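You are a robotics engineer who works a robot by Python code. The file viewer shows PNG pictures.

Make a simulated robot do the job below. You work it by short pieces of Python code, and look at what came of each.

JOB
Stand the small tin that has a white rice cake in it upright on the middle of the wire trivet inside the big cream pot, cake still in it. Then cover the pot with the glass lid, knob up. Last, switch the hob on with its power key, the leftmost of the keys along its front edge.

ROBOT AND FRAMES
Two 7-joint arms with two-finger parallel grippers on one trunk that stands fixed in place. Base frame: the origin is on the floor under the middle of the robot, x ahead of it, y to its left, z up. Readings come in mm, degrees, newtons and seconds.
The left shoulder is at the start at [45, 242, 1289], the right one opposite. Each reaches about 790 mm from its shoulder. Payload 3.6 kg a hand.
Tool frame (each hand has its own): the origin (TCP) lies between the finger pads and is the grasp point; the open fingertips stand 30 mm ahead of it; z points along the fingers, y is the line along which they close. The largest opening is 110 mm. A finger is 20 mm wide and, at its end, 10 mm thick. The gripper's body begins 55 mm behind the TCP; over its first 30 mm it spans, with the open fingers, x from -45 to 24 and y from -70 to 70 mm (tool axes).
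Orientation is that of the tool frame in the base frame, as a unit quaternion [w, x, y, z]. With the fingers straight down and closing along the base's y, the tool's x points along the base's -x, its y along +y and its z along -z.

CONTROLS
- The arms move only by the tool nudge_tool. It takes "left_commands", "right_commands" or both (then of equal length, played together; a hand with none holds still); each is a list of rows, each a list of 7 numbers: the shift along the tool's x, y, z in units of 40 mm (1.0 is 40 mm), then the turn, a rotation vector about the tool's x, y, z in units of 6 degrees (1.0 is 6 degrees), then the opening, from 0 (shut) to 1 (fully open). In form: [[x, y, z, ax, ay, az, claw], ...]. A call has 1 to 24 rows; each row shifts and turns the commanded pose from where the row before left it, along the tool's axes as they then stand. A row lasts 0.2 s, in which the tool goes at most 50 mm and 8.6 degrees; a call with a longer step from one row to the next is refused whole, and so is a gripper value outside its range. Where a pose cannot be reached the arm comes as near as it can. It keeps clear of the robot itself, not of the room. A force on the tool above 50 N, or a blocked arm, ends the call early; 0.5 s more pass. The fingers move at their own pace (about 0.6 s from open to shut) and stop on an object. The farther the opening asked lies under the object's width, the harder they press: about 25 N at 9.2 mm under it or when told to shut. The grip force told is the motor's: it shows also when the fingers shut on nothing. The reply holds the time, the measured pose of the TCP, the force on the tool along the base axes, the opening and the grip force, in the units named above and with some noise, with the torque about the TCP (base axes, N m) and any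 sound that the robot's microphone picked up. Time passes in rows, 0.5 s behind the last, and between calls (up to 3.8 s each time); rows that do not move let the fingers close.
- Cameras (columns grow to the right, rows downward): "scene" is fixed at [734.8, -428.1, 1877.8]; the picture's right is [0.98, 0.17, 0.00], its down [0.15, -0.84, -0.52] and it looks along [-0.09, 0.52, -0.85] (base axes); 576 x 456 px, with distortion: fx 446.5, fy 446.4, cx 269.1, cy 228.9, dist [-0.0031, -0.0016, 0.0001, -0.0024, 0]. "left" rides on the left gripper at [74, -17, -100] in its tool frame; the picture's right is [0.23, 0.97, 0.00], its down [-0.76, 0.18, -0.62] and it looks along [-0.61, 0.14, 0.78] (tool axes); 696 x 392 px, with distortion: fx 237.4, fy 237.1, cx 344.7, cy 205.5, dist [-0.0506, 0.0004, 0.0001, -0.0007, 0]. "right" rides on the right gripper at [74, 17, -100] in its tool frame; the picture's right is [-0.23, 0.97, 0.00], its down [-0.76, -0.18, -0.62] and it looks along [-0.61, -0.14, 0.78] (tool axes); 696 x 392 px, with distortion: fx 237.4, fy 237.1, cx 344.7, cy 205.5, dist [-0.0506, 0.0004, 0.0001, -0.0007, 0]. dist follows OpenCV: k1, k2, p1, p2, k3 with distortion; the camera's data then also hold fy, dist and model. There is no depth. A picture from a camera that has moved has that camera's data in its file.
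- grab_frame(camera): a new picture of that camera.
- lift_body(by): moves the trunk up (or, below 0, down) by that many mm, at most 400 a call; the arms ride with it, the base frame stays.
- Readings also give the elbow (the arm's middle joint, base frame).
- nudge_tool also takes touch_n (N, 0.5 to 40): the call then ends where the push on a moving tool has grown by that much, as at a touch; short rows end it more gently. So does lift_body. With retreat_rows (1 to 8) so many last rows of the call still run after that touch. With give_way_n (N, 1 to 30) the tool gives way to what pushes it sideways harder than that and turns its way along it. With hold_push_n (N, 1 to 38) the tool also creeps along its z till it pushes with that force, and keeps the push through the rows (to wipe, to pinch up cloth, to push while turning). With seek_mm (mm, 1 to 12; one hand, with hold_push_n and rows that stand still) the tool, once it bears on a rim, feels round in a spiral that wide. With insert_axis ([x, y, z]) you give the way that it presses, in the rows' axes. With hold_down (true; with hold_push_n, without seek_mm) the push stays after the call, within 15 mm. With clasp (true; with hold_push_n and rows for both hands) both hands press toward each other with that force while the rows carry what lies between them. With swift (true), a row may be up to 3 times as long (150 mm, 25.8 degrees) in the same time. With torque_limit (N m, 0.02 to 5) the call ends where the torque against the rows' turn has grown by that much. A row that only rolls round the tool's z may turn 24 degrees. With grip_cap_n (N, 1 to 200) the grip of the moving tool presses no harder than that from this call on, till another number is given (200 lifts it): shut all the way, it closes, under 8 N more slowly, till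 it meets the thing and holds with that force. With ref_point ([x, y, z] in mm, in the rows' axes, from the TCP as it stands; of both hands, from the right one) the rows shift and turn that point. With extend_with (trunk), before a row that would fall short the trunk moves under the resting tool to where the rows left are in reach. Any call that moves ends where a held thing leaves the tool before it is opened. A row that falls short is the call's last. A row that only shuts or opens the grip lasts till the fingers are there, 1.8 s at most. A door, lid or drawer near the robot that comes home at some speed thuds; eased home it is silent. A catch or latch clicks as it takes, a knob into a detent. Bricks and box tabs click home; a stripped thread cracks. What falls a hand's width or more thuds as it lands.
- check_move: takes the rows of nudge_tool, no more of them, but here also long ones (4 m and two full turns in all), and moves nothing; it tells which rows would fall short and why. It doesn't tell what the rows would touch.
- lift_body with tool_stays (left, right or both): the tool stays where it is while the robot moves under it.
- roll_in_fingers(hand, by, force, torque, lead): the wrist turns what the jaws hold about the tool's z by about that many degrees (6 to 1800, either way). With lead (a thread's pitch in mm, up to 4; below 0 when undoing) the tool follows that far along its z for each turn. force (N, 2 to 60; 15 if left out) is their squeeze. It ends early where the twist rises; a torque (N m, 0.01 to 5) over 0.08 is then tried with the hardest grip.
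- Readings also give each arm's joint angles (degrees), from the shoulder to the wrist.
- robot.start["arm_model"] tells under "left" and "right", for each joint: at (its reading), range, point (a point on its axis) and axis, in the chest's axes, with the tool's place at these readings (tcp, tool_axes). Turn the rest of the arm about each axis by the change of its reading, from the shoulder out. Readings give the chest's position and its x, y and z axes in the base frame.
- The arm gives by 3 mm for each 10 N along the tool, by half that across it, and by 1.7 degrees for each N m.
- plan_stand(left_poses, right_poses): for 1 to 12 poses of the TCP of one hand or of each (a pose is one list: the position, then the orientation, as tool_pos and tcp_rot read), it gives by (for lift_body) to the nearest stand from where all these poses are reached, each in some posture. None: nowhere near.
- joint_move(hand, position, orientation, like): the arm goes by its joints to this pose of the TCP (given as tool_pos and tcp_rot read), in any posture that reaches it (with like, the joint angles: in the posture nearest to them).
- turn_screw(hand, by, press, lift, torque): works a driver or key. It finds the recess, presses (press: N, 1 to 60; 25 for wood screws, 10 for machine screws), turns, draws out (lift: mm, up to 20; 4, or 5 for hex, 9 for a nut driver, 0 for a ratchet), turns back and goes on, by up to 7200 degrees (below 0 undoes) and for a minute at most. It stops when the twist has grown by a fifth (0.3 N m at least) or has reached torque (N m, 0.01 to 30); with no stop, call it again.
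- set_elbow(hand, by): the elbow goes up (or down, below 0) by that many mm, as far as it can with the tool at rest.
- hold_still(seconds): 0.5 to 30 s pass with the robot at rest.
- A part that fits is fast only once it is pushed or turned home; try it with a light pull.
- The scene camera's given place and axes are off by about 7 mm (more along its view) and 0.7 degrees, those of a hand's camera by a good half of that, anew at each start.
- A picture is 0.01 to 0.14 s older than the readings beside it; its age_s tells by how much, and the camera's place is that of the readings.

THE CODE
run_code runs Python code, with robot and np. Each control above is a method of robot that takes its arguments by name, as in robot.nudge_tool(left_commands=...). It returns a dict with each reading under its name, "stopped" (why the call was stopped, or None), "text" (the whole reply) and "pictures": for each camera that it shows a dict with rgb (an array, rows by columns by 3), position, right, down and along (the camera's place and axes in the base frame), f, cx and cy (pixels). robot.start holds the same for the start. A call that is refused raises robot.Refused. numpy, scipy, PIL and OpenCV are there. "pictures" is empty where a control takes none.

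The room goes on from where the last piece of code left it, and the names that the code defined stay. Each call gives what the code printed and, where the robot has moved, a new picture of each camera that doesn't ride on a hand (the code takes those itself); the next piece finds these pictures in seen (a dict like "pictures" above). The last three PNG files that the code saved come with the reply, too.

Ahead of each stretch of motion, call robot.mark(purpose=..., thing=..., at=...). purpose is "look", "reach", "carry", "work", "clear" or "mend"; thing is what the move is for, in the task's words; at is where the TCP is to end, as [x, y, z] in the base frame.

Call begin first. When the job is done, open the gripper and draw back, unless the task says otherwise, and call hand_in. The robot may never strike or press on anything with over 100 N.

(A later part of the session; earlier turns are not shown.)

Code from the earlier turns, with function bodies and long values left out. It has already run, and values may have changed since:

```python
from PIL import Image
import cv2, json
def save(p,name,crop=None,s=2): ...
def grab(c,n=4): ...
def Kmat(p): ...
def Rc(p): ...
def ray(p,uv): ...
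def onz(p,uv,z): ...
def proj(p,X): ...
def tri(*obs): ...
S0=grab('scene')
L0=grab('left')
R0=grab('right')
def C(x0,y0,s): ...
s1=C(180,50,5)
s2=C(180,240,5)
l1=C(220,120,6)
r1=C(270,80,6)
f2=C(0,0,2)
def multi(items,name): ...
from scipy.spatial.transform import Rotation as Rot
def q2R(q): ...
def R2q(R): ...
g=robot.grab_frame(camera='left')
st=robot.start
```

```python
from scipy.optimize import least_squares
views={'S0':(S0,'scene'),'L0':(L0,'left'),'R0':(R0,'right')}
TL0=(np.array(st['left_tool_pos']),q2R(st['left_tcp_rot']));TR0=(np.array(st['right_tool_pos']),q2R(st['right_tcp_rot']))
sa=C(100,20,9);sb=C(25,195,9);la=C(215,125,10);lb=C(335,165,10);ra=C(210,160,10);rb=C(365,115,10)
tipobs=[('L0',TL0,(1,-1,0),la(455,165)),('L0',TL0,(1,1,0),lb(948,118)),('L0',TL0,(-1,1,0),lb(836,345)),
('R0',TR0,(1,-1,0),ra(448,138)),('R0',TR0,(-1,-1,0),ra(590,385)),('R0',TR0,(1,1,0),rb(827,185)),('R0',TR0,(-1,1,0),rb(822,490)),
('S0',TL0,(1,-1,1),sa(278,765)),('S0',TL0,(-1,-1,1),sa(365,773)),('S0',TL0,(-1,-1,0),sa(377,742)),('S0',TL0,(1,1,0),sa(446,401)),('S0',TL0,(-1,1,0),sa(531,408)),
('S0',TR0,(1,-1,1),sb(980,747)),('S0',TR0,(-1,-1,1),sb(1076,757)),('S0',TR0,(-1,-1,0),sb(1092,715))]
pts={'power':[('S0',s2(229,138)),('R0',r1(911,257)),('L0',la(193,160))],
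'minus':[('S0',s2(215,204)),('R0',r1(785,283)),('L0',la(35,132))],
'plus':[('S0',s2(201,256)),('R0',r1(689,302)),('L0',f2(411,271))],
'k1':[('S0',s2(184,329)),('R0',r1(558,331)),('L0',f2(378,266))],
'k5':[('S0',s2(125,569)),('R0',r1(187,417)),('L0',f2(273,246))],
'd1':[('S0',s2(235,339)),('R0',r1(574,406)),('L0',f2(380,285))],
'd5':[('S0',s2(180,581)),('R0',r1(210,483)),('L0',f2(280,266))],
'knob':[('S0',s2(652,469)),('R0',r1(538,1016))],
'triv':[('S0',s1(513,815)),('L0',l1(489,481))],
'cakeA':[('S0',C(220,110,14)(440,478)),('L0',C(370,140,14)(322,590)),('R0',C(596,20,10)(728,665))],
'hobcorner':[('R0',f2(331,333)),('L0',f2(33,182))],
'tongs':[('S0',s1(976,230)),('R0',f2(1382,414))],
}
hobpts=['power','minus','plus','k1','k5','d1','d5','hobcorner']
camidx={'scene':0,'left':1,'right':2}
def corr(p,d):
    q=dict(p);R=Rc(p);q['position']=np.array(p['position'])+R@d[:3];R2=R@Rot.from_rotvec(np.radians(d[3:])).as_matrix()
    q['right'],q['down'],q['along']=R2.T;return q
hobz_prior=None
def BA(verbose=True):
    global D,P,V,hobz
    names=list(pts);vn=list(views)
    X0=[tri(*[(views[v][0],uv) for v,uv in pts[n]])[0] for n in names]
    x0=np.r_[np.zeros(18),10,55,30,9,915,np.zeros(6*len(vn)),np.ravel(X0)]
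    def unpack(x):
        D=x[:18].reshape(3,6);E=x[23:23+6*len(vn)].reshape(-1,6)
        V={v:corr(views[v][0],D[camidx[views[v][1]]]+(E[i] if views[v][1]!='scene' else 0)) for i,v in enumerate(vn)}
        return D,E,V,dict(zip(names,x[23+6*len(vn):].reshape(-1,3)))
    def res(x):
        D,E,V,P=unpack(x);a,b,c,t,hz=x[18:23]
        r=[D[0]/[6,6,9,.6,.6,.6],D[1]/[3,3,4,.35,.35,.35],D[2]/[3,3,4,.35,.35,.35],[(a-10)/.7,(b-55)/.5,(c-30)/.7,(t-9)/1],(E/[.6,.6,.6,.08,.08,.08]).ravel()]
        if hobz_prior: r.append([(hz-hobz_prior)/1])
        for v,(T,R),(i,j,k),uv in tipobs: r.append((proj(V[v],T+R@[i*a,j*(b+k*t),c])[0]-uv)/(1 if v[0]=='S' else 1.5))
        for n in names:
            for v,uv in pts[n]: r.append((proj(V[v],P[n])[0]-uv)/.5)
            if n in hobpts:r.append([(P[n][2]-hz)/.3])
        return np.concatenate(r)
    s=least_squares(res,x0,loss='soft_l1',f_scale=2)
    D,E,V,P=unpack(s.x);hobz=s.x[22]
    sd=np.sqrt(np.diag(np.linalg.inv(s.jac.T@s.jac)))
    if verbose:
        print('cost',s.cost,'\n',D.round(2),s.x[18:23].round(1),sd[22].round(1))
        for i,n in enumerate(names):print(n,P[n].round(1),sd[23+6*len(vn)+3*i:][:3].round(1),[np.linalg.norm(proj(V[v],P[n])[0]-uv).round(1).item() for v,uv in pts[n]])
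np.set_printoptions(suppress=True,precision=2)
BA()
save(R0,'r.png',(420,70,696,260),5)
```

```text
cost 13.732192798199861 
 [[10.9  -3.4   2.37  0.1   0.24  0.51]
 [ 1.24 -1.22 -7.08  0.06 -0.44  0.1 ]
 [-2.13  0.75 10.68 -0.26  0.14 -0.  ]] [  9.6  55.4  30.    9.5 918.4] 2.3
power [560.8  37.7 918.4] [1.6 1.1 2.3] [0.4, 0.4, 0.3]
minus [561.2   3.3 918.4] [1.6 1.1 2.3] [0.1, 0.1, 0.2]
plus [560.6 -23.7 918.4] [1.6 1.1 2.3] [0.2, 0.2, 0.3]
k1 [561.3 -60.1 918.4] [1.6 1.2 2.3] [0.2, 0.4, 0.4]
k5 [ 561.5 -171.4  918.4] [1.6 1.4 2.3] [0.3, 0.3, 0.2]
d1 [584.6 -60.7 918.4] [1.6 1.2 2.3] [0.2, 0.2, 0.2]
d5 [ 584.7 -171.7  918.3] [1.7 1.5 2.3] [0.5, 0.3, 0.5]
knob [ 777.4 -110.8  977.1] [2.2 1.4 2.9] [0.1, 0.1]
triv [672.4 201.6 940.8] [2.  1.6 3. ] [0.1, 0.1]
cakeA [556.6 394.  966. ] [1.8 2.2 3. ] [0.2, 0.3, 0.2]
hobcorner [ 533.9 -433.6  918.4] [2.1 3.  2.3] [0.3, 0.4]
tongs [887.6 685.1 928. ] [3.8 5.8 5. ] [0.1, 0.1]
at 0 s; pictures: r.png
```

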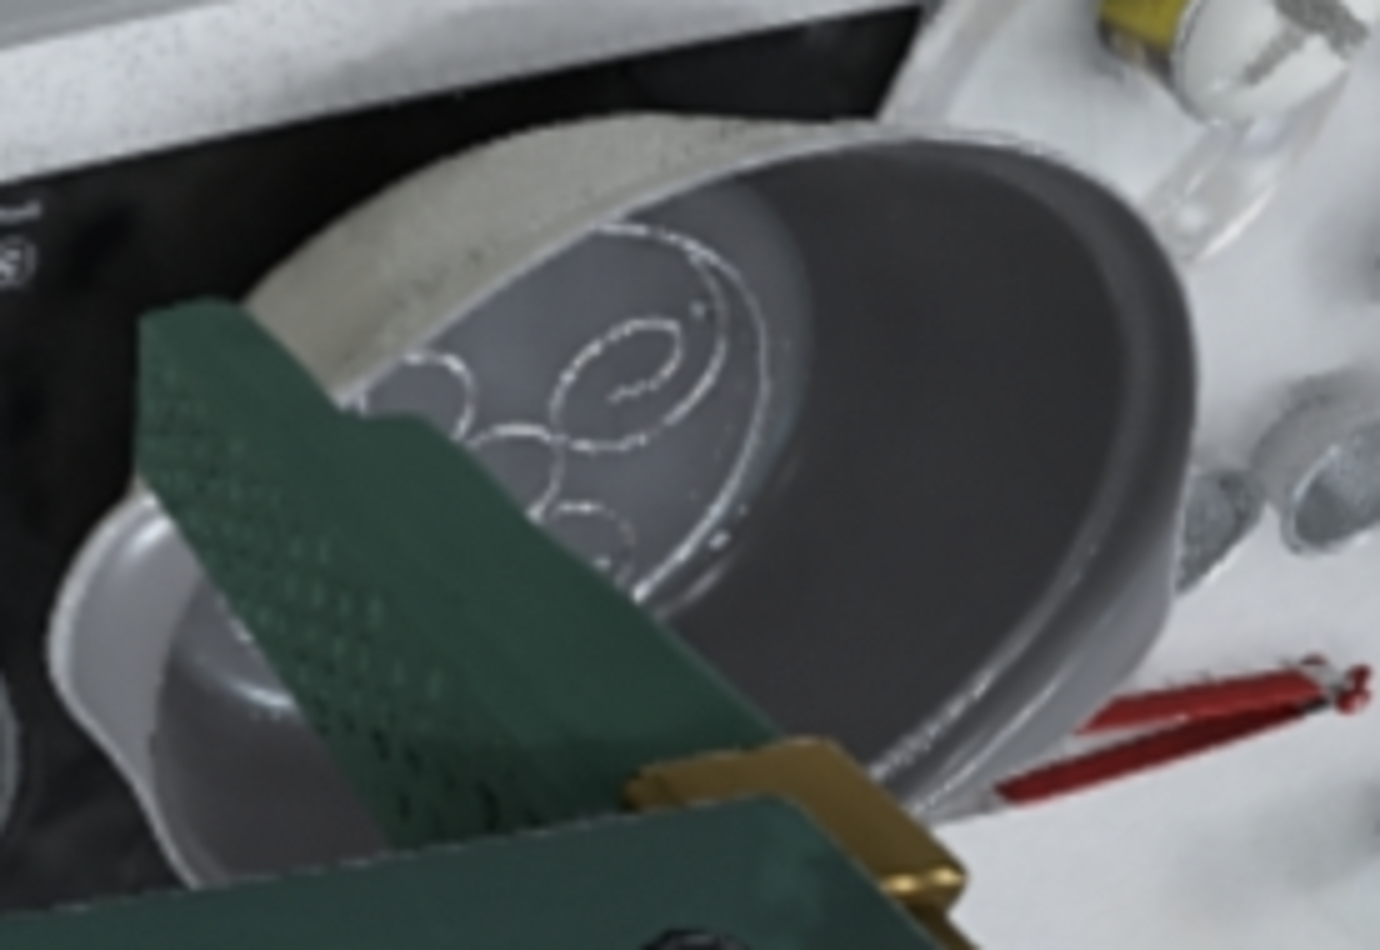

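```python
def fitc(obs,x0,z=None):
    def res(x):
        return [np.linalg.norm(onz(V[v],uv,x[2] if z is None else z)[:2]-x[:2])-x[3] for v,uv in obs]
    s=least_squares(res,x0);x=s.x.copy()
    if z is not None:x[2]=z
    return x.round(1),np.round(s.fun,1)
def O(v,c,l): return [(v,c(*a)) for a in l]
r3=C(420,70,5);r4=C(596,20,10);s4=C(220,110,14);l4=C(370,140,14)
potrim=O('S0',s1,[(198,720),(213,640),(255,575),(330,518),(420,481),(500,464),(812,610),(836,680),(840,760),(815,845),(760,910),(680,960),(590,990),(208,800)])+O('R0',r3,[(400,352),(500,278),(620,203),(750,150),(900,127),(1050,148),(1150,228),(1194,350)])+O('L0',l1,[(330,264),(430,262),(550,290),(680,352),(780,435),(842,530),(860,630)])
print('potrim',fitc(potrim,[670,200,1050,130]))
ledge=O('S0',s1,[(500,495),(400,510),(600,503),(680,533),(310,555),(240,635),(217,720),(790,630)])+O('R0',r3,[(1030,180),(1100,260),(1127,370),(1105,490),(1040,610),(950,715),(165,660),(153,740)])
print('ledge',fitc(ledge,[670,200,1050,130]))
lidrim=O('S0',s2,[(307,520),(340,380),(440,265),(630,206),(800,250),(920,370),(978,540),(930,730),(800,838),(650,869),(490,835),(360,720)])+O('R0',r1,[(140,870),(200,715),(350,610),(550,569),(750,615),(880,720),(922,850),(880,985),(300,1100),(180,990)])
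print('lid',fitc(lidrim,[777,-110,925,130]))
trivr=O('S0',s1,[(325,830),(370,730),(520,668),(650,720),(700,820),(660,920),(520,985),(400,955)])+O('L0',l1,[(255,420),(290,335),(280,530),(440,643),(570,632),(690,560)])+O('R0',r3,[(620,228),(730,272),(765,380),(725,500),(660,578)])
print('triv',fitc(trivr,[670,200,940,90]))
trivi=O('S0',s1,[(464,815),(513,773),(562,818),(512,857)])+O('L0',l1,[(433,478),(490,437),(546,480),(490,524)])+O('R0',r3,[(520,428),(562,465),(545,505),(478,440)])
print('trivi',fitc(trivi,[670,200,940,25]))
tinrim=O('R0',r4,[(590,650),(615,540),(690,410),(790,312),(900,272),(640,740)])+O('L0',l4,[(228,490),(300,345),(400,295),(290,620),(400,668),(520,272),(685,430)])+O('S0',s4,[(330,572),(240,530),(450,565),(535,470),(195,430)])
print('tin',fitc(tinrim,[540,400,960,35]))
tinb=O('R0',r4,[(437,550),(455,470),(520,370),(600,300),(465,605)])+O('L0',l4,[(262,350),(320,268),(410,228)])
print('tinb',fitc(tinb,[540,400,920,30]),fitc(tinb,[540,400,920,30],920))
knob=O('S0',s2,[(600,469),(652,419),(704,469),(652,519)])+O('R0',r1,[(474,1014),(538,972),(602,1014),(538,1061)])
print('knob',fitc(knob,[777,-110,975,20]))
plate=O('L0',l1,[(793,370),(860,215),(1010,152),(1170,195),(1243,310),(1130,480),(980,530),(850,490)])+O('S0',s4,[(85,620),(550,266),(750,315),(900,420),(160,435)])+O('R0',r4,[(20,690),(170,460),(450,215),(740,110),(920,210),(850,800),(720,960)])
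print('plate',fitc(plate,[560,380,935,85]))
print('empty tin',fitc(O('S0',s1,[(368,263),(428,219),(487,260),(428,305)]),[540,550,960,35],955))
print('knob base',[onz(V['R0'],r1(534,950),z) for z in (945,950,955)])
```

```text
potrim (array([ 674.1,  198.2, 1033.6,  151.6]), array([-1.2,  0.4,  0.4, -1. , -0.4,  3.6,  3.2, -0.4, -1.3,  0. , -0.6,
       -1. ,  0.4, -0.1, -1.1, -0.7,  1.4,  2. ,  0.7, -0.2, -2.1, -2.1,
        0.8,  1.7,  0.4, -0.7, -0.9, -0.5, -1. ]))
ledge (array([ 674.7,  198.4, 1021.6,  144.7]), array([ 0.5,  2.4,  1.4,  0.6,  2.6,  1.3, -1. , -0.1,  0.1, -2.2, -2.8,
       -2.2, -1.3,  1. , -0.5,  0.3]))
lid (array([ 777.2, -112.1,  923.8,  146.1]), array([-0.9, -0.4, -0.4, -0. ,  0.6, -2.2, -0.6,  1.2, -0.4, -0.9,  2.1,
        2.5, -1.7, -1. , -0.3,  1.4,  0.3, -0.3, -0.5,  1.6,  2.2, -2.4]))
triv (array([672.3, 199.2, 940.5,  94.8]), array([-0.7, -3.4,  1.4,  1. ,  0.3, -1.7,  0.9,  1.6, -1.4,  1.3, -0.8,
        2.8, -4.6, -0.6,  0.4,  1. ,  0.3,  1.1,  1.2]))
trivi (array([672.3, 202. , 940.3,  24.1]), array([ 0.3,  1.9,  0.9,  0.9, -0.5, -1.9, -1.2, -1.1,  0.7, -0.1, -0.4,
        0.5]))
tin (array([539.2, 411.2, 955.8,  35.3]), array([-0.1, -0.7, -0.7, -0.5, -0.9, -0.2,  0.5,  1.2,  0. , -0.5,  0.3,
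        1.7,  0.7,  0.3, -0.9,  1.9, -1.2, -0.9]))
tinb (array([539. , 411.1, 920. ,  25.9]), array([ 0.5,  0.1, -0.5,  0.1, -0.3,  0. , -0.1,  0.2])) (array([539. , 411.1, 920. ,  25.9]), array([ 0.5,  0.1, -0.5,  0.1, -0.3,  0. , -0.1,  0.2]))
knob (array([ 777.2, -110.8,  978. ,   22.1]), array([-0.7, -0.5, -0.3, -1. ,  0.4,  1.3, -0.2,  1.1]))
plate (array([573.2, 395.1, 931.9,  87.6]), array([-0.9,  1.1,  0.2, -1.3,  1.6, -6.3, -1.2,  1.7,  0.1,  3.9,  2.1,
        2. , -0.5,  0.5,  0.4, -1.3, -0.4, -0.9, -0.7,  0.1]))
empty tin (array([565.3, 572.6, 955. ,  35.6]), array([-0.5,  0.5, -0.6,  0.5]))
knob base [array([ 777.98, -111.07,  945.  ]), array([ 772.75, -110.3 ,  950.  ]), array([ 767.53, -109.52,  955.  ])]
at 0 s; pictures: none, as the robot has not moved
```

```python
Rdown=np.diag([-1.,1,-1])
def ori(yaw=0,tilt=0):
    # tilt>0: fingers lean away from the robot along the heading yaw
    return Rot.from_euler('z',yaw,degrees=True).as_matrix()@Rot.from_euler('y',-tilt,degrees=True).as_matrix()@Rdown
def pose(p,R): return [float(v) for v in list(p)+R2q(R)]
for t in (0,15,30):
    print('tin',t,robot.plan_stand(left_poses=[pose([539,411,965],ori(0,t)),pose([539,411,1110],ori(0,t)),pose([672,201,1110],ori(0,t)),pose([672,201,985],ori(0,t))])['text'])
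for t in (0,15,30,45):
    print('lid R',t,robot.plan_stand(right_poses=[pose([777,-111,985],ori(10,t)),pose([777,-111,1130],ori(10,t)),pose([674,199,1130],ori(35,t)),pose([674,199,1085],ori(35,t))])['text'])
    print('lid L',t,robot.plan_stand(left_poses=[pose([777,-111,985],ori(-25,t)),pose([777,-111,1130],ori(-25,t)),pose([674,199,1130],ori(0,t)),pose([674,199,1085],ori(0,t))])['text'])
print(robot.plan_stand(right_poses=[pose([561,38,948],ori(0,0))]))
```

```text
tin 0 by: None
tin 15 by: -200.0
tin 30 by: -200.0
lid R 0 by: None
lid L 0 by: None
lid R 15 by: None
lid L 15 by: None
lid R 30 by: None
lid L 30 by: None
lid R 45 by: None
lid L 45 by: None
{'stopped': None, 'text': 'by: -300.0', 'by': -300.0, 'pictures': {}}
at 0 s; pictures: scene
```

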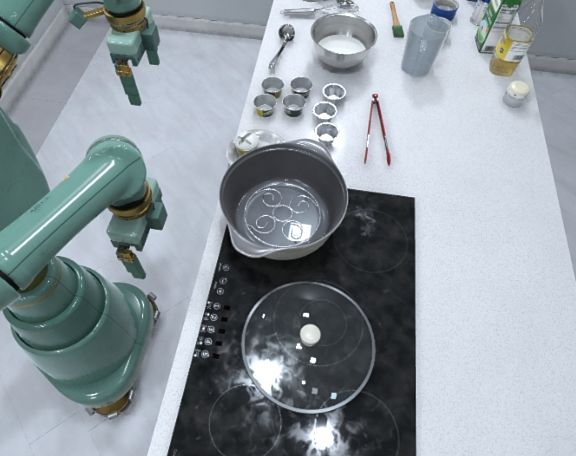

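```python
import time
t0=time.time()
def ps(h,p,R): return robot.plan_stand(**{h+'_poses':[pose(p,R)]})['by']
for t in (0,15,30,45,60,75,90):
    print(t,'R knob',ps('right',[777,-111,975],ori(10,t)),'R pot',ps('right',[674,199,1080],ori(35,t)),'L knob',ps('left',[777,-111,975],ori(-25,t)),'L triv',ps('left',[672,201,985],ori(0,t)),time.time()-t0)
```

```text
0 R knob None R pot None L knob None L triv -300.0 0.7432348728179932
15 R knob None R pot None L knob None L triv -300.0 1.309143304824829
30 R knob -400.0 R pot None L knob None L triv -200.0 2.1681697368621826
45 R knob -400.0 R pot None L knob None L triv -100.0 3.0923221111297607
60 R knob -300.0 R pot -300.0 L knob -400.0 L triv -100.0 3.6557259559631348
75 R knob -300.0 R pot -300.0 L knob -400.0 L triv -100.0 4.206818342208862
90 R knob -300.0 R pot -300.0 L knob -400.0 L triv -100.0 4.731272220611572
at 0 s; pictures: scene
```

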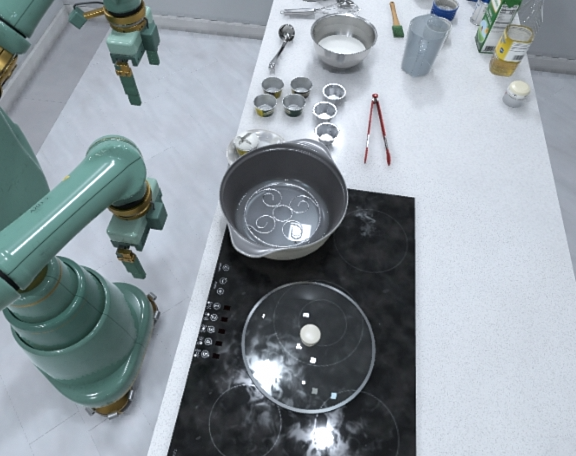

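```python
t0=time.time()
out={}
for by in (0,-200,-300,-400):
    W=[]
    for ang in (10,35,60):
        d=np.array([np.cos(np.radians(ang)),0,-np.sin(np.radians(ang))]);c=np.array([45,242,1289+by])
        R=ori(0,90-ang+30)
        lo,hi=480,800
        for i in range(7):
            m=(lo+hi)/2;b=ps('left',c+d*m+190*R[:,2],R)
            if b is not None and b>=by-1: lo=m
            else: hi=m
        W.append(c+d*lo)
    out[by]=np.array(W);print(by,out[by],time.time()-t0)
```

```text
0 [[ 525.09  242.   1204.35]
 [ 444.34  242.   1009.38]
 [ 288.75  242.    866.81]] 3.1434102058410645
-200 [[586.64 242.   993.49]
 [487.34 242.   779.27]
 [303.75 242.   640.83]] 5.9425208568573
-300 [[628.5  242.   886.11]
 [516.01 242.   659.19]
 [313.75 242.   523.51]] 8.91950249671936
-400 [[761.45 242.   762.67]
 [616.36 242.   488.93]
 [366.25 242.   332.58]] 11.83807635307312
at 0 s; pictures: scene
```

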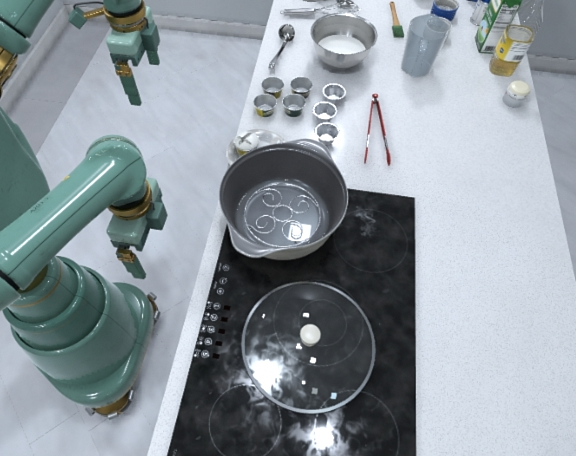

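```python
AM=robot.start['arm_model']
def fk(h,q,chest):
    m=AM[h];R=np.eye(3);t=np.zeros(3);ps_=[];ax=[]
    for i in range(7):
        p=np.array(m['point'][i]);a=np.array(m['axis'][i]);a=a/np.linalg.norm(a)
        ps_.append(R@p+t);ax.append(R@a)
        Ri=Rot.from_rotvec(a*np.radians(q[i]-m['at'][i])).as_matrix()
        t=t+R@(p-Ri@p);R=R@Ri
    cp,cR=chest
    return cR@(R@np.array(m['tcp'])+t)+cp,cR@R@np.array(m['tool_axes']).T,np.array(ps_)@cR.T+cp,np.array(ax)@cR.T
def ik(h,q,chest,p,R,n=30):
    q=np.array(q,float);lim=np.array(AM[h]['range'])
    for k in range(n):
        T,Rt,P_,A=fk(h,q,chest)
        e=np.r_[p-T,200*Rot.from_matrix(R@Rt.T).as_rotvec()]
        if np.linalg.norm(e)<.1:break
        J=np.vstack([np.cross(A,T-P_).T,200*A.T])
        for _ in range(2):
            dq=J.T@np.linalg.solve(J@J.T+100*np.eye(6),e)
            bl=((q>=lim[:,1]-.2)&(dq>0))|((q<=lim[:,0]+.2)&(dq<0))
            if not bl.any():break
            J[:,bl]=0
        q=np.clip(q+np.clip(np.degrees(dq),-10,10),lim[:,0],lim[:,1])
    return q,np.linalg.norm(e),P_[3]
def chest_est(by):
    dx=np.interp(-by,[0,200,300,400],[0,63,107,150]);x=26.4+dx
    return np.array([x,0,1290+by]),Rot.from_euler('y',np.arcsin(x/370)).as_matrix()
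from scipy.spatial.transform import Slerp
def simpath(h,q,chest,wps):
    p,R=fk(h,q,chest)[:2]
    for p2,R2 in wps:
        rv=Rot.from_matrix(R2@R.T).as_rotvec();worst=0
        for s in np.linspace(0,1,16)[1:]:
            q,e,el=ik(h,q,chest,p+(np.array(p2)-p)*s,Rot.from_rotvec(rv*s).as_matrix()@R);worst=max(worst,e)
        print(h,np.round(p2),q.round(),round(worst,1),el.round());p,R=np.array(p2,float),R2
    return q
def rz(a): return Rot.from_euler('z',a,degrees=True).as_matrix()
ql=st['left_joint angles'];qr=st['right_joint angles']
for by in np.linspace(0,-250,11):
    ql,e,el=ik('left',ql,chest_est(by),TL0[0]+[0,0,by],Rdown);qr,e2,er=ik('right',qr,chest_est(by),TR0[0],Rdown)
print(ql,e,el,qr,e2,er)
ch=chest_est(-250)
simpath('left',ql,ch,[([530,411,1040],ori(-10,12)),([535,411,965],ori(-10,12)),([535,411,1100],ori(-10,12)),([668,201,1100],ori(-10,12)),([668,201,985],ori(-10,12))])
for sg in (1,-1):
    simpath('right',qr,ch,[([590,-100,1120],ori(5,31)@rz(90*sg)),([710,-123,1010],ori(10,62)@rz(180)),([770,-112,980],ori(10,62)@rz(180)),([770,-112,1120],ori(10,62)@rz(180)),([668,194,1120],ori(38,62)@rz(180)),([668,194,1085],ori(38,62)@rz(180)),([520,60,1120],ori(35,58)@rz(180)),([540,25,943],ori(30,55)@rz(180))])
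print('handle',[onz(V['S0'],s1(*a),1034).round() for a in [(240,880),(262,965),(310,1020),(380,1040),(440,1020),(500,1000)]])
print('edge',[onz(V['S0'],s1(*a),913).round() for a in [(385,20),(300,380),(150,900),(75,1190)]])
```

```text
[ 170.     58.09 -117.9   128.32  164.   -111.94   99.84] 17.031392421403382 [ 228.29  492.82 1193.78] [ 161.13   14.46 -100.25   70.22  -95.17  139.28 -172.  ] 10.971878842597253 [ 298.47 -285.61 1294.89]
left [ 530  411 1040] [ 154.   68. -114.   96.  145. -118.   57.] 0.0 [ 237.  520. 1130.]
left [535 411 965] [ 145.   72. -115.  102.  133. -106.   52.] 0.0 [ 234.  530. 1100.]
left [ 535  411 1100] [ 159.   61. -115.   86.  154. -126.   58.] 0.0 [ 248.  502. 1163.]
left [ 668  201 1100] [ 143.   21. -110.   55.  153. -114.   58.] 0.0 [ 381.  330. 1200.]
left [668 201 985] [ 135.   29. -111.   73.  138.  -96.   59.] 0.1 [ 389.  369. 1155.]
right [ 590 -100 1120] [ 143.   27.  -92.   92. -119.  107.  -63.] 0.0 [ 368. -357. 1203.]
right [ 710 -123 1010] [ 106.   35.  -76.  100. -164.   80.   37.] 0.0 [ 403. -396. 1032.]
right [ 770 -112  980] [ 102.   27.  -75.   84. -163.   70.   35.] 0.1 [ 420. -357. 1014.]
right [ 770 -112 1120] [ 117.   22.  -72.   73. -150.   78.   21.] 0.0 [ 423. -335. 1094.]
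right [ 668  194 1120] [ 119.  -11.  -69.   58. -144.   70.   17.] 0.0 [ 423. -154. 1103.]
right [ 668  194 1085] [ 115.  -10.  -71.   63. -147.   68.   21.] 0.0 [ 429. -162. 1082.]
right [ 520   60 1120] [ 124.   17.  -70.  113. -147.   96.   35.] 0.0 [ 421. -305. 1130.]
right [540  25 943] [ 114.   24.  -92.  124. -164.   85.   56.] 0.1 [ 426. -341. 1065.]
right [ 590 -100 1120] [ 160.   25.  -99.  114.  -95.  135. -172.] 336.7 [ 283. -294. 1303.]
right [ 710 -123 1010] [ 160.   25.  -99.  127.  -95.  135. -172.] 623.1 [ 283. -294. 1303.]
right [ 770 -112  980] [ 160.   25.  -99.  122.  -95.  135. -172.] 667.3 [ 283. -294. 1303.]
right [ 770 -112 1120] [ 160.   25.  -99.  114.  -95.  135. -172.] 670.9 [ 283. -294. 1303.]
right [ 668  194 1120] [ 148.  -13. -120.   58.  114.  -34. -128.] 701.8 [ 367. -144. 1215.]
right [ 668  194 1085] [ 148.  -15. -125.   63.  108.  -27. -120.] 0.1 [ 366. -140. 1214.]
right [ 520   60 1120] [ 170.   14. -118.  113.   93.  -40.  -89.] 0.0 [ 285. -291. 1302.]
right [540  25 943] [ 148.   12. -125.  124.   55.  -55.  -52.] 0.0 [ 377. -285. 1222.]
handle [array([ 565.,   85., 1034.]), array([ 584.,   44., 1034.]), array([ 610.,   21., 1034.]), array([ 641.,   16., 1034.]), array([ 665.,   30., 1034.]), array([ 689.,   44., 1034.])]
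edge [array([490., 841., 913.]), array([500., 506., 913.]), array([497., 139., 913.]), array([499., -23., 913.])]
at 0 s; pictures: none, as the robot has not moved
```

```python
robot.mark(purpose='reach',thing='small tin with the rice cake',at=[537,411,965])
r=robot.lift_body(by=-210,tool_stays='right');print(r['text'])
last=r
L1=grab('left');save(L1,'l.png')
```

```text
time_s: 3.7
left_tool_pos: [429.3, 247.9, 1045.1]
left_tcp_rot: [-0.07, 0.0, 0.998, 0.0]
left_ft_force: [-1.3, 0.4, -0.2]
left_moment: [0.02, 0.0, 0.0]
left_grip_width: 110.0
left_grasp_force: 0.0
left_joint angles: [155.1, 50.1, -122.3, 113.7, 163.8, -111.8, 90.0]
left_elbow: [262.5, 465.6, 1235.4]
right_tool_pos: [468.9, -67.3, 1211.7]
right_tcp_rot: [0.0, 0.0, 1.0, 0.0]
right_ft_force: [-0.4, 0.5, -0.3]
right_moment: [-0.02, 0.0, 0.03]
right_grip_width: 110.1
right_grasp_force: 0.2
right_joint angles: [152.4, 15.3, -98.0, 74.0, -97.9, 136.2, -169.1]
right_elbow: [323.6, -297.4, 1301.5]
trunk travel left (down, up): [-193.0, 570.0]
chest position: [91.7, 0.3, 1080.2]
chest axes: [[0.9661, 0.0, -0.2583], [0.0, 1.0, -0.0001], [0.2583, 0.0001, 0.9661]]
the left hand was carried 48.0 mm aside
at 4 s; pictures: scene, l.png
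```

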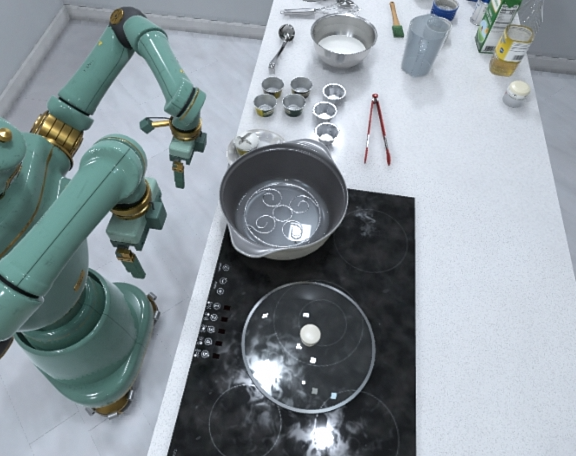

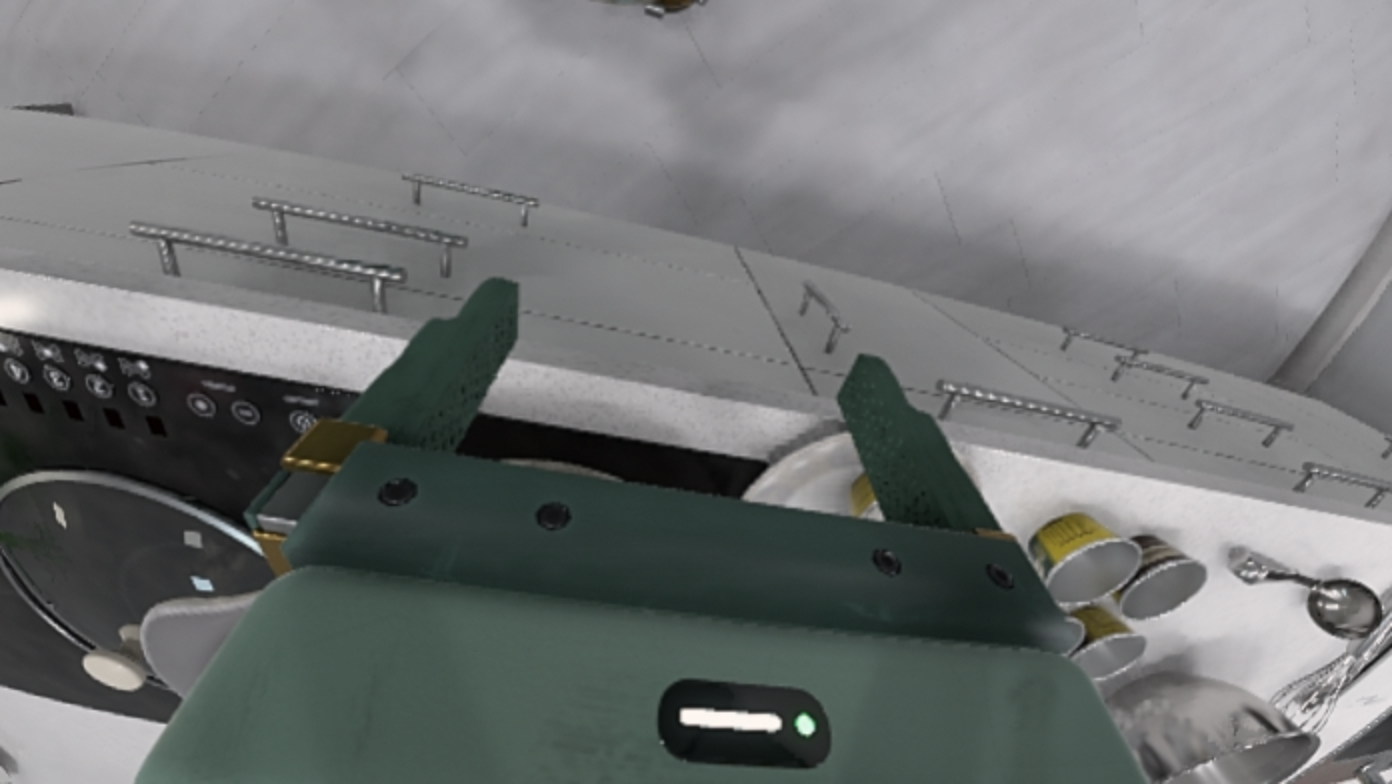

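```python
def cur(h): return np.array(last[h+'_tool_pos'],float),q2R(last[h+'_tcp_rot'])
def chest_now(): return np.array(last['chest position']),np.array(last['chest axes']).T
def mkrows(start,poses):
    p,R=start;rows=[]
    for p2,R2,g in poses:
        rows.append([float(v) for v in np.r_[R.T@(np.array(p2)-p)/40,np.degrees(Rot.from_matrix(R.T@R2).as_rotvec())/6,g]]);p,R=np.array(p2,float),R2
    return rows
def path(start,g0,wps,step=30,astep=6,blend=0,n=None):
    # polyline through wps [(p,R,g)], corners rounded, eased at both ends
    K=[(start[0],start[1],g0)]+[(np.array(p,float),R,g) for p,R,g in wps]
    L=[max(np.linalg.norm(b[0]-a[0])/step,np.degrees(Rot.from_matrix(a[1].T@b[1]).magnitude())/astep,1e-3) for a,b in zip(K,K[1:])]
    S=np.r_[0,np.cumsum(L)];sl=Slerp(S,Rot.from_matrix([k[1] for k in K]));Pp=np.array([k[0] for k in K])
    if n is None:n=int(np.ceil(S[-1]+1.6))
    w=np.ones(n)
    if n>=4:w[[0,-1]]=.4;w[[1,-2]]=.8
    u=np.clip(np.cumsum(w)/w.sum()*S[-1],0,S[-1]);o=[]
    for s in u:
        b=min(blend/step,s,S[-1]-s);ss=s+np.linspace(-b,b,11)
        o.append((np.array([np.interp(ss,S,Pp[:,i]).mean() for i in range(3)]),sl(s).as_matrix(),float(np.interp(s,S,[k[2] for k in K]))))
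    return o
cmd={}
def show(r,h):
    print(r['stopped'],{k.replace(h+'_',''):v for k,v in r.items() if k.startswith(h)},r.get('chest position'))
    print([l for l in r['text'].split('\n') if not l.startswith(('left_','right_','chest','trunk'))])
def go(h,poses,start=None,**kw):
    global last
    rows=mkrows(start or cur(h),poses)
    r=robot.nudge_tool(**{h+'_commands':rows},**kw);last=r;cmd[h]=(np.array(poses[-1][0],float),poses[-1][1]);show(r,h);return r
def chk(h,poses,start=None): return robot.check_move(**{h+'_commands':mkrows(start or cur(h),poses)})['text']
Rt=ori(-12,12);G=np.array([537,411.5,966.]);pre=G-65*Rt[:,2]
print(chk('left',[(pre,Rt,1),(G,Rt,1),(G+[0,0,135],Rt,1),([620,280,1100],Rt,1),([670,201,1085],Rt,1),([670,201,985],Rt,1)]))
pp=path(cur('left'),1,[(pre,Rt,.92)])
c=chk('left',pp);print(c,len(pp))
save(L1,'l1.png',(0,290,100,370),12)
```

```text
every row is in reach
every row is in reach 8
at 4 s; pictures: scene, l1.png
```

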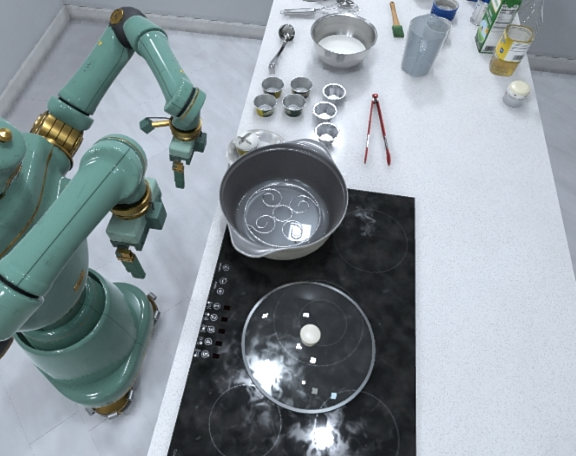

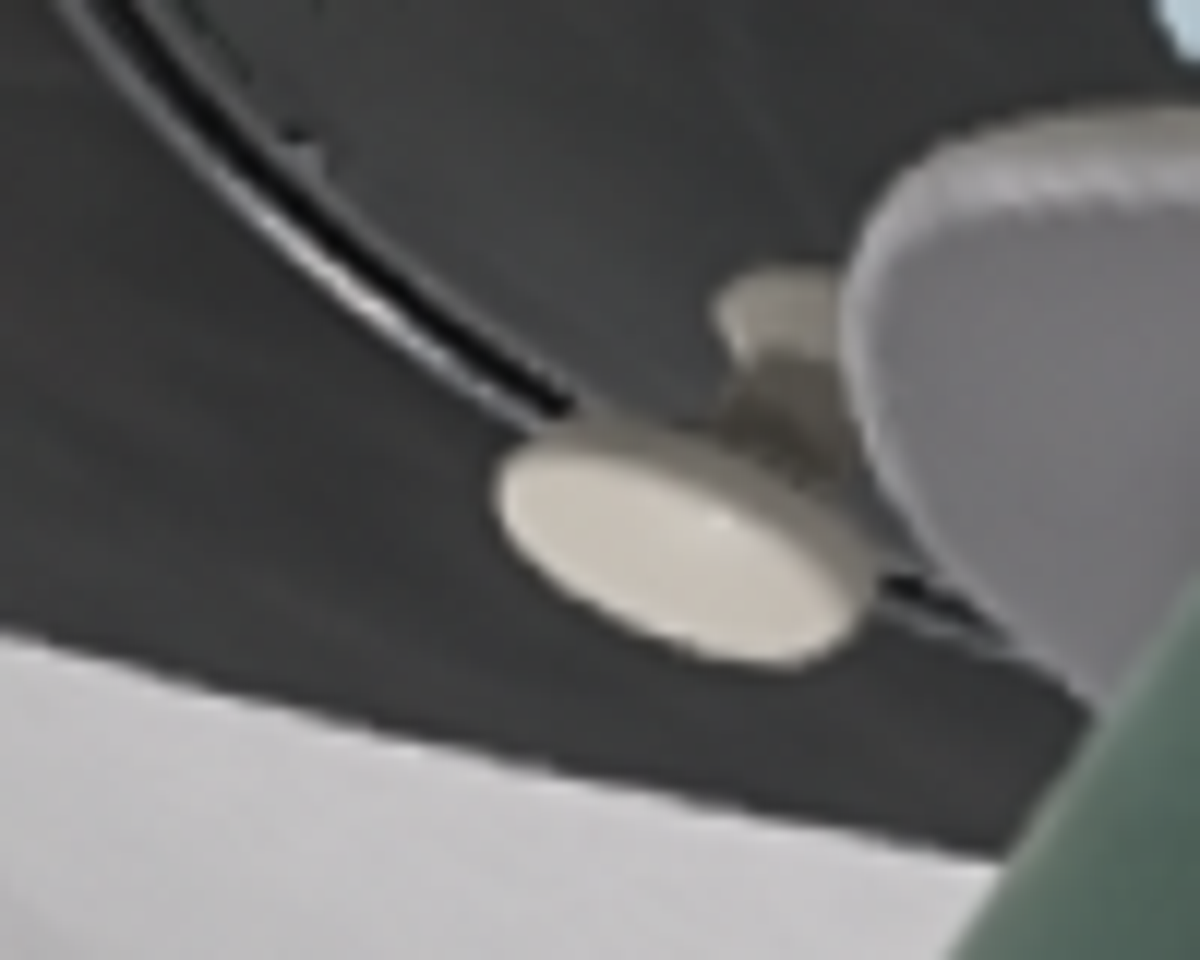

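```python
robot.mark(purpose='reach',thing='small tin with the rice cake',at=G.tolist())
go('left',pp)
L2=grab('left');save(L2,'l.png');TL2=cur('left');save(L2,'l2.png',(260,130,440,270),7)
```

```text
None {'tool_pos': [524.2, 414.3, 1029.8], 'tcp_rot': [0.106, 0.104, 0.989, -0.012], 'ft_force': [-0.5, 0.7, 0.1], 'moment': [0.0, 0.04, 0.01], 'grip_width': 99.9, 'grasp_force': 0.0, 'joint angles': [138.9, 70.6, -106.3, 98.5, 136.7, -112.7, 52.4], 'elbow': [225.1, 526.8, 1141.8], "left joints allow a turn about the tool's z of": [260.0, -130.0]} [94.4, -0.4, 1081.1]
['time_s: 6.6', "left joints allow a turn about the tool's z of: [260.0, -130.0]"]
at 7 s; pictures: scene, l.png, l2.png
```

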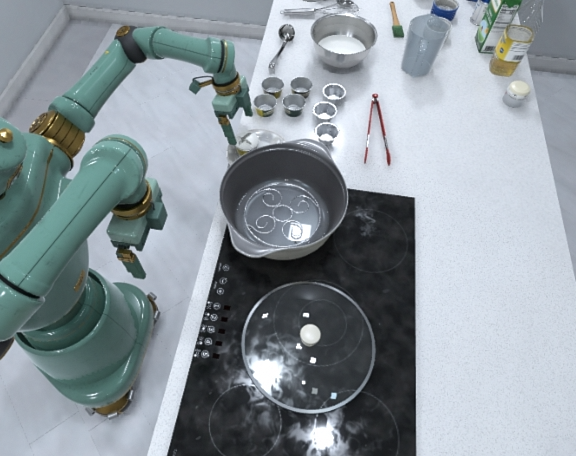

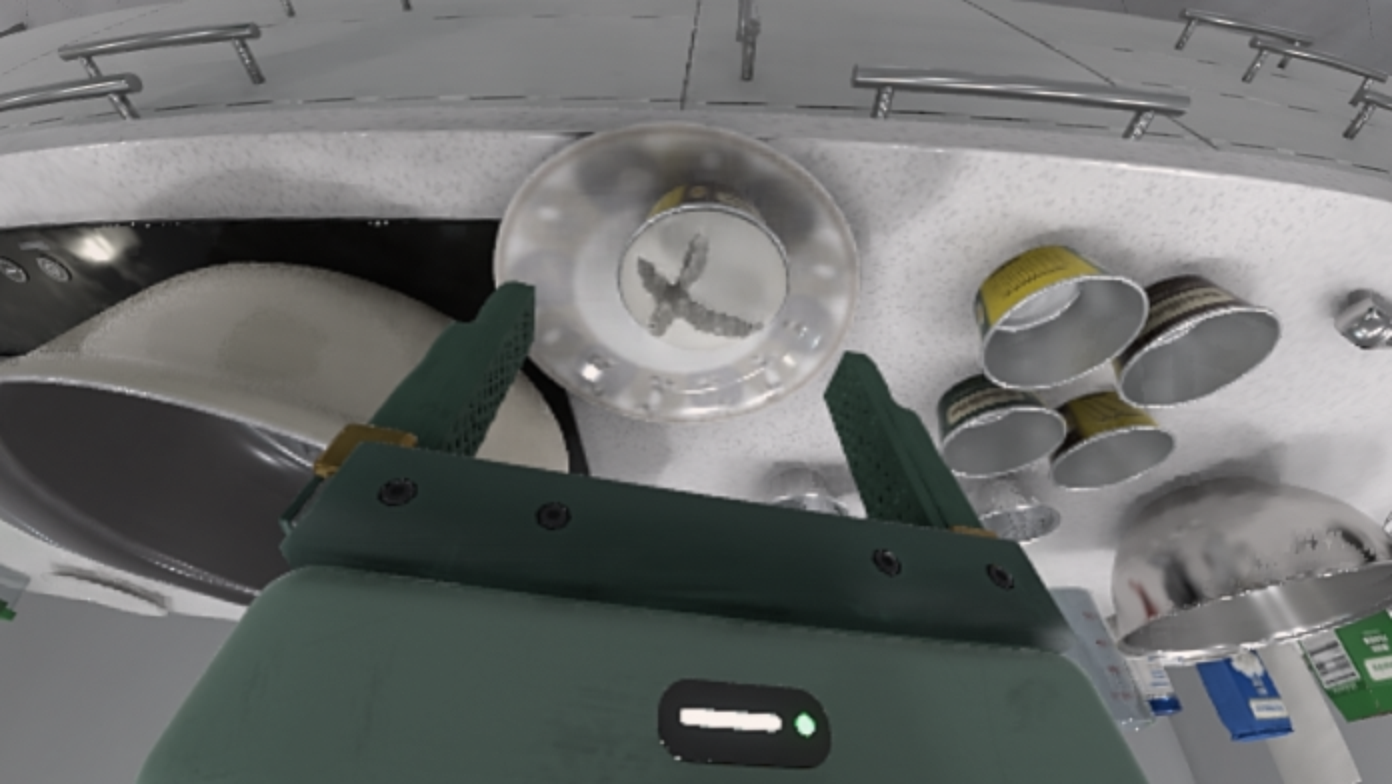

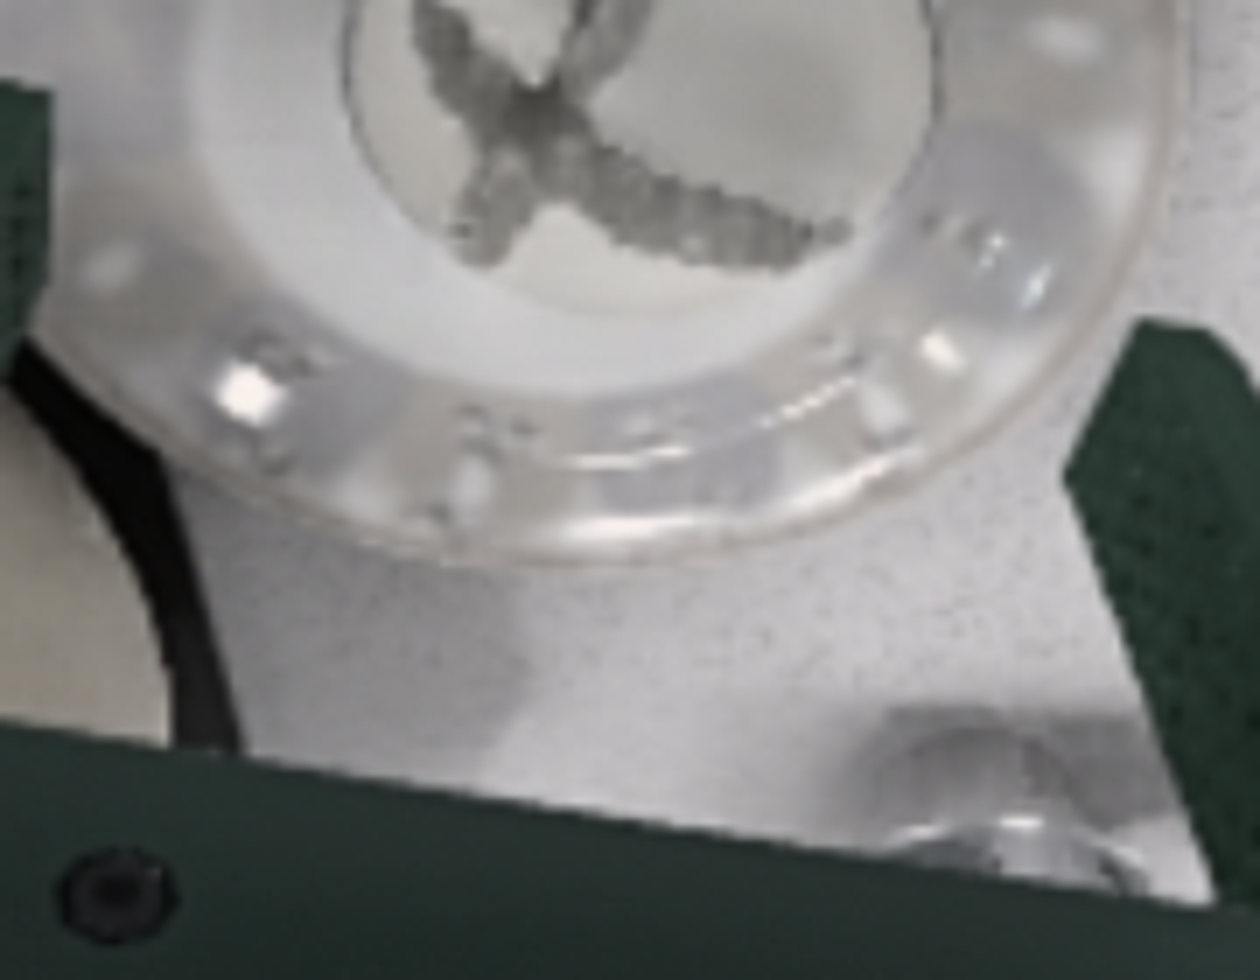

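```python
def circ(c,r,n=90):
    a=np.linspace(0,2*np.pi,n);return np.c_[c[0]+r*np.cos(a),c[1]+r*np.sin(a),np.full(n,c[2])]
def over(p,name,crop,s,sets):
    im=Image.fromarray(p['rgb']).crop(crop);im=np.array(im.resize((im.width*s,im.height*s),Image.BICUBIC))
    for X,col in zip(sets,[(255,0,0),(0,255,0),(0,100,255),(255,255,0),(255,0,255)]*3):
        for u,v in proj(p,X):
            if abs(u)<3000 and abs(v)<3000: cv2.circle(im,(int((u+.5-crop[0])*s),int((v+.5-crop[1])*s)),2,col,-1)
    Image.fromarray(im).save(name)
V['L2']=corr(L2,D[1]);V['L1']=corr(L1,D[1])
over(V['L2'],'l2.png',(290,80,410,190),9,[circ([539.2,411.2,955.8],35.3,40),circ([539,411.1,920],25.9,40)])
over(V['L1'],'l1.png',(0,160,180,240),7,[[P[k] for k in P]])
over(V['L2'],'l.png',(0,100,300,320),4,[[P[k] for k in P],circ([674.1,198.2,1033.6],151.6)])
```

```text
at 7 s; pictures: l2.png, l1.png, l.png
```

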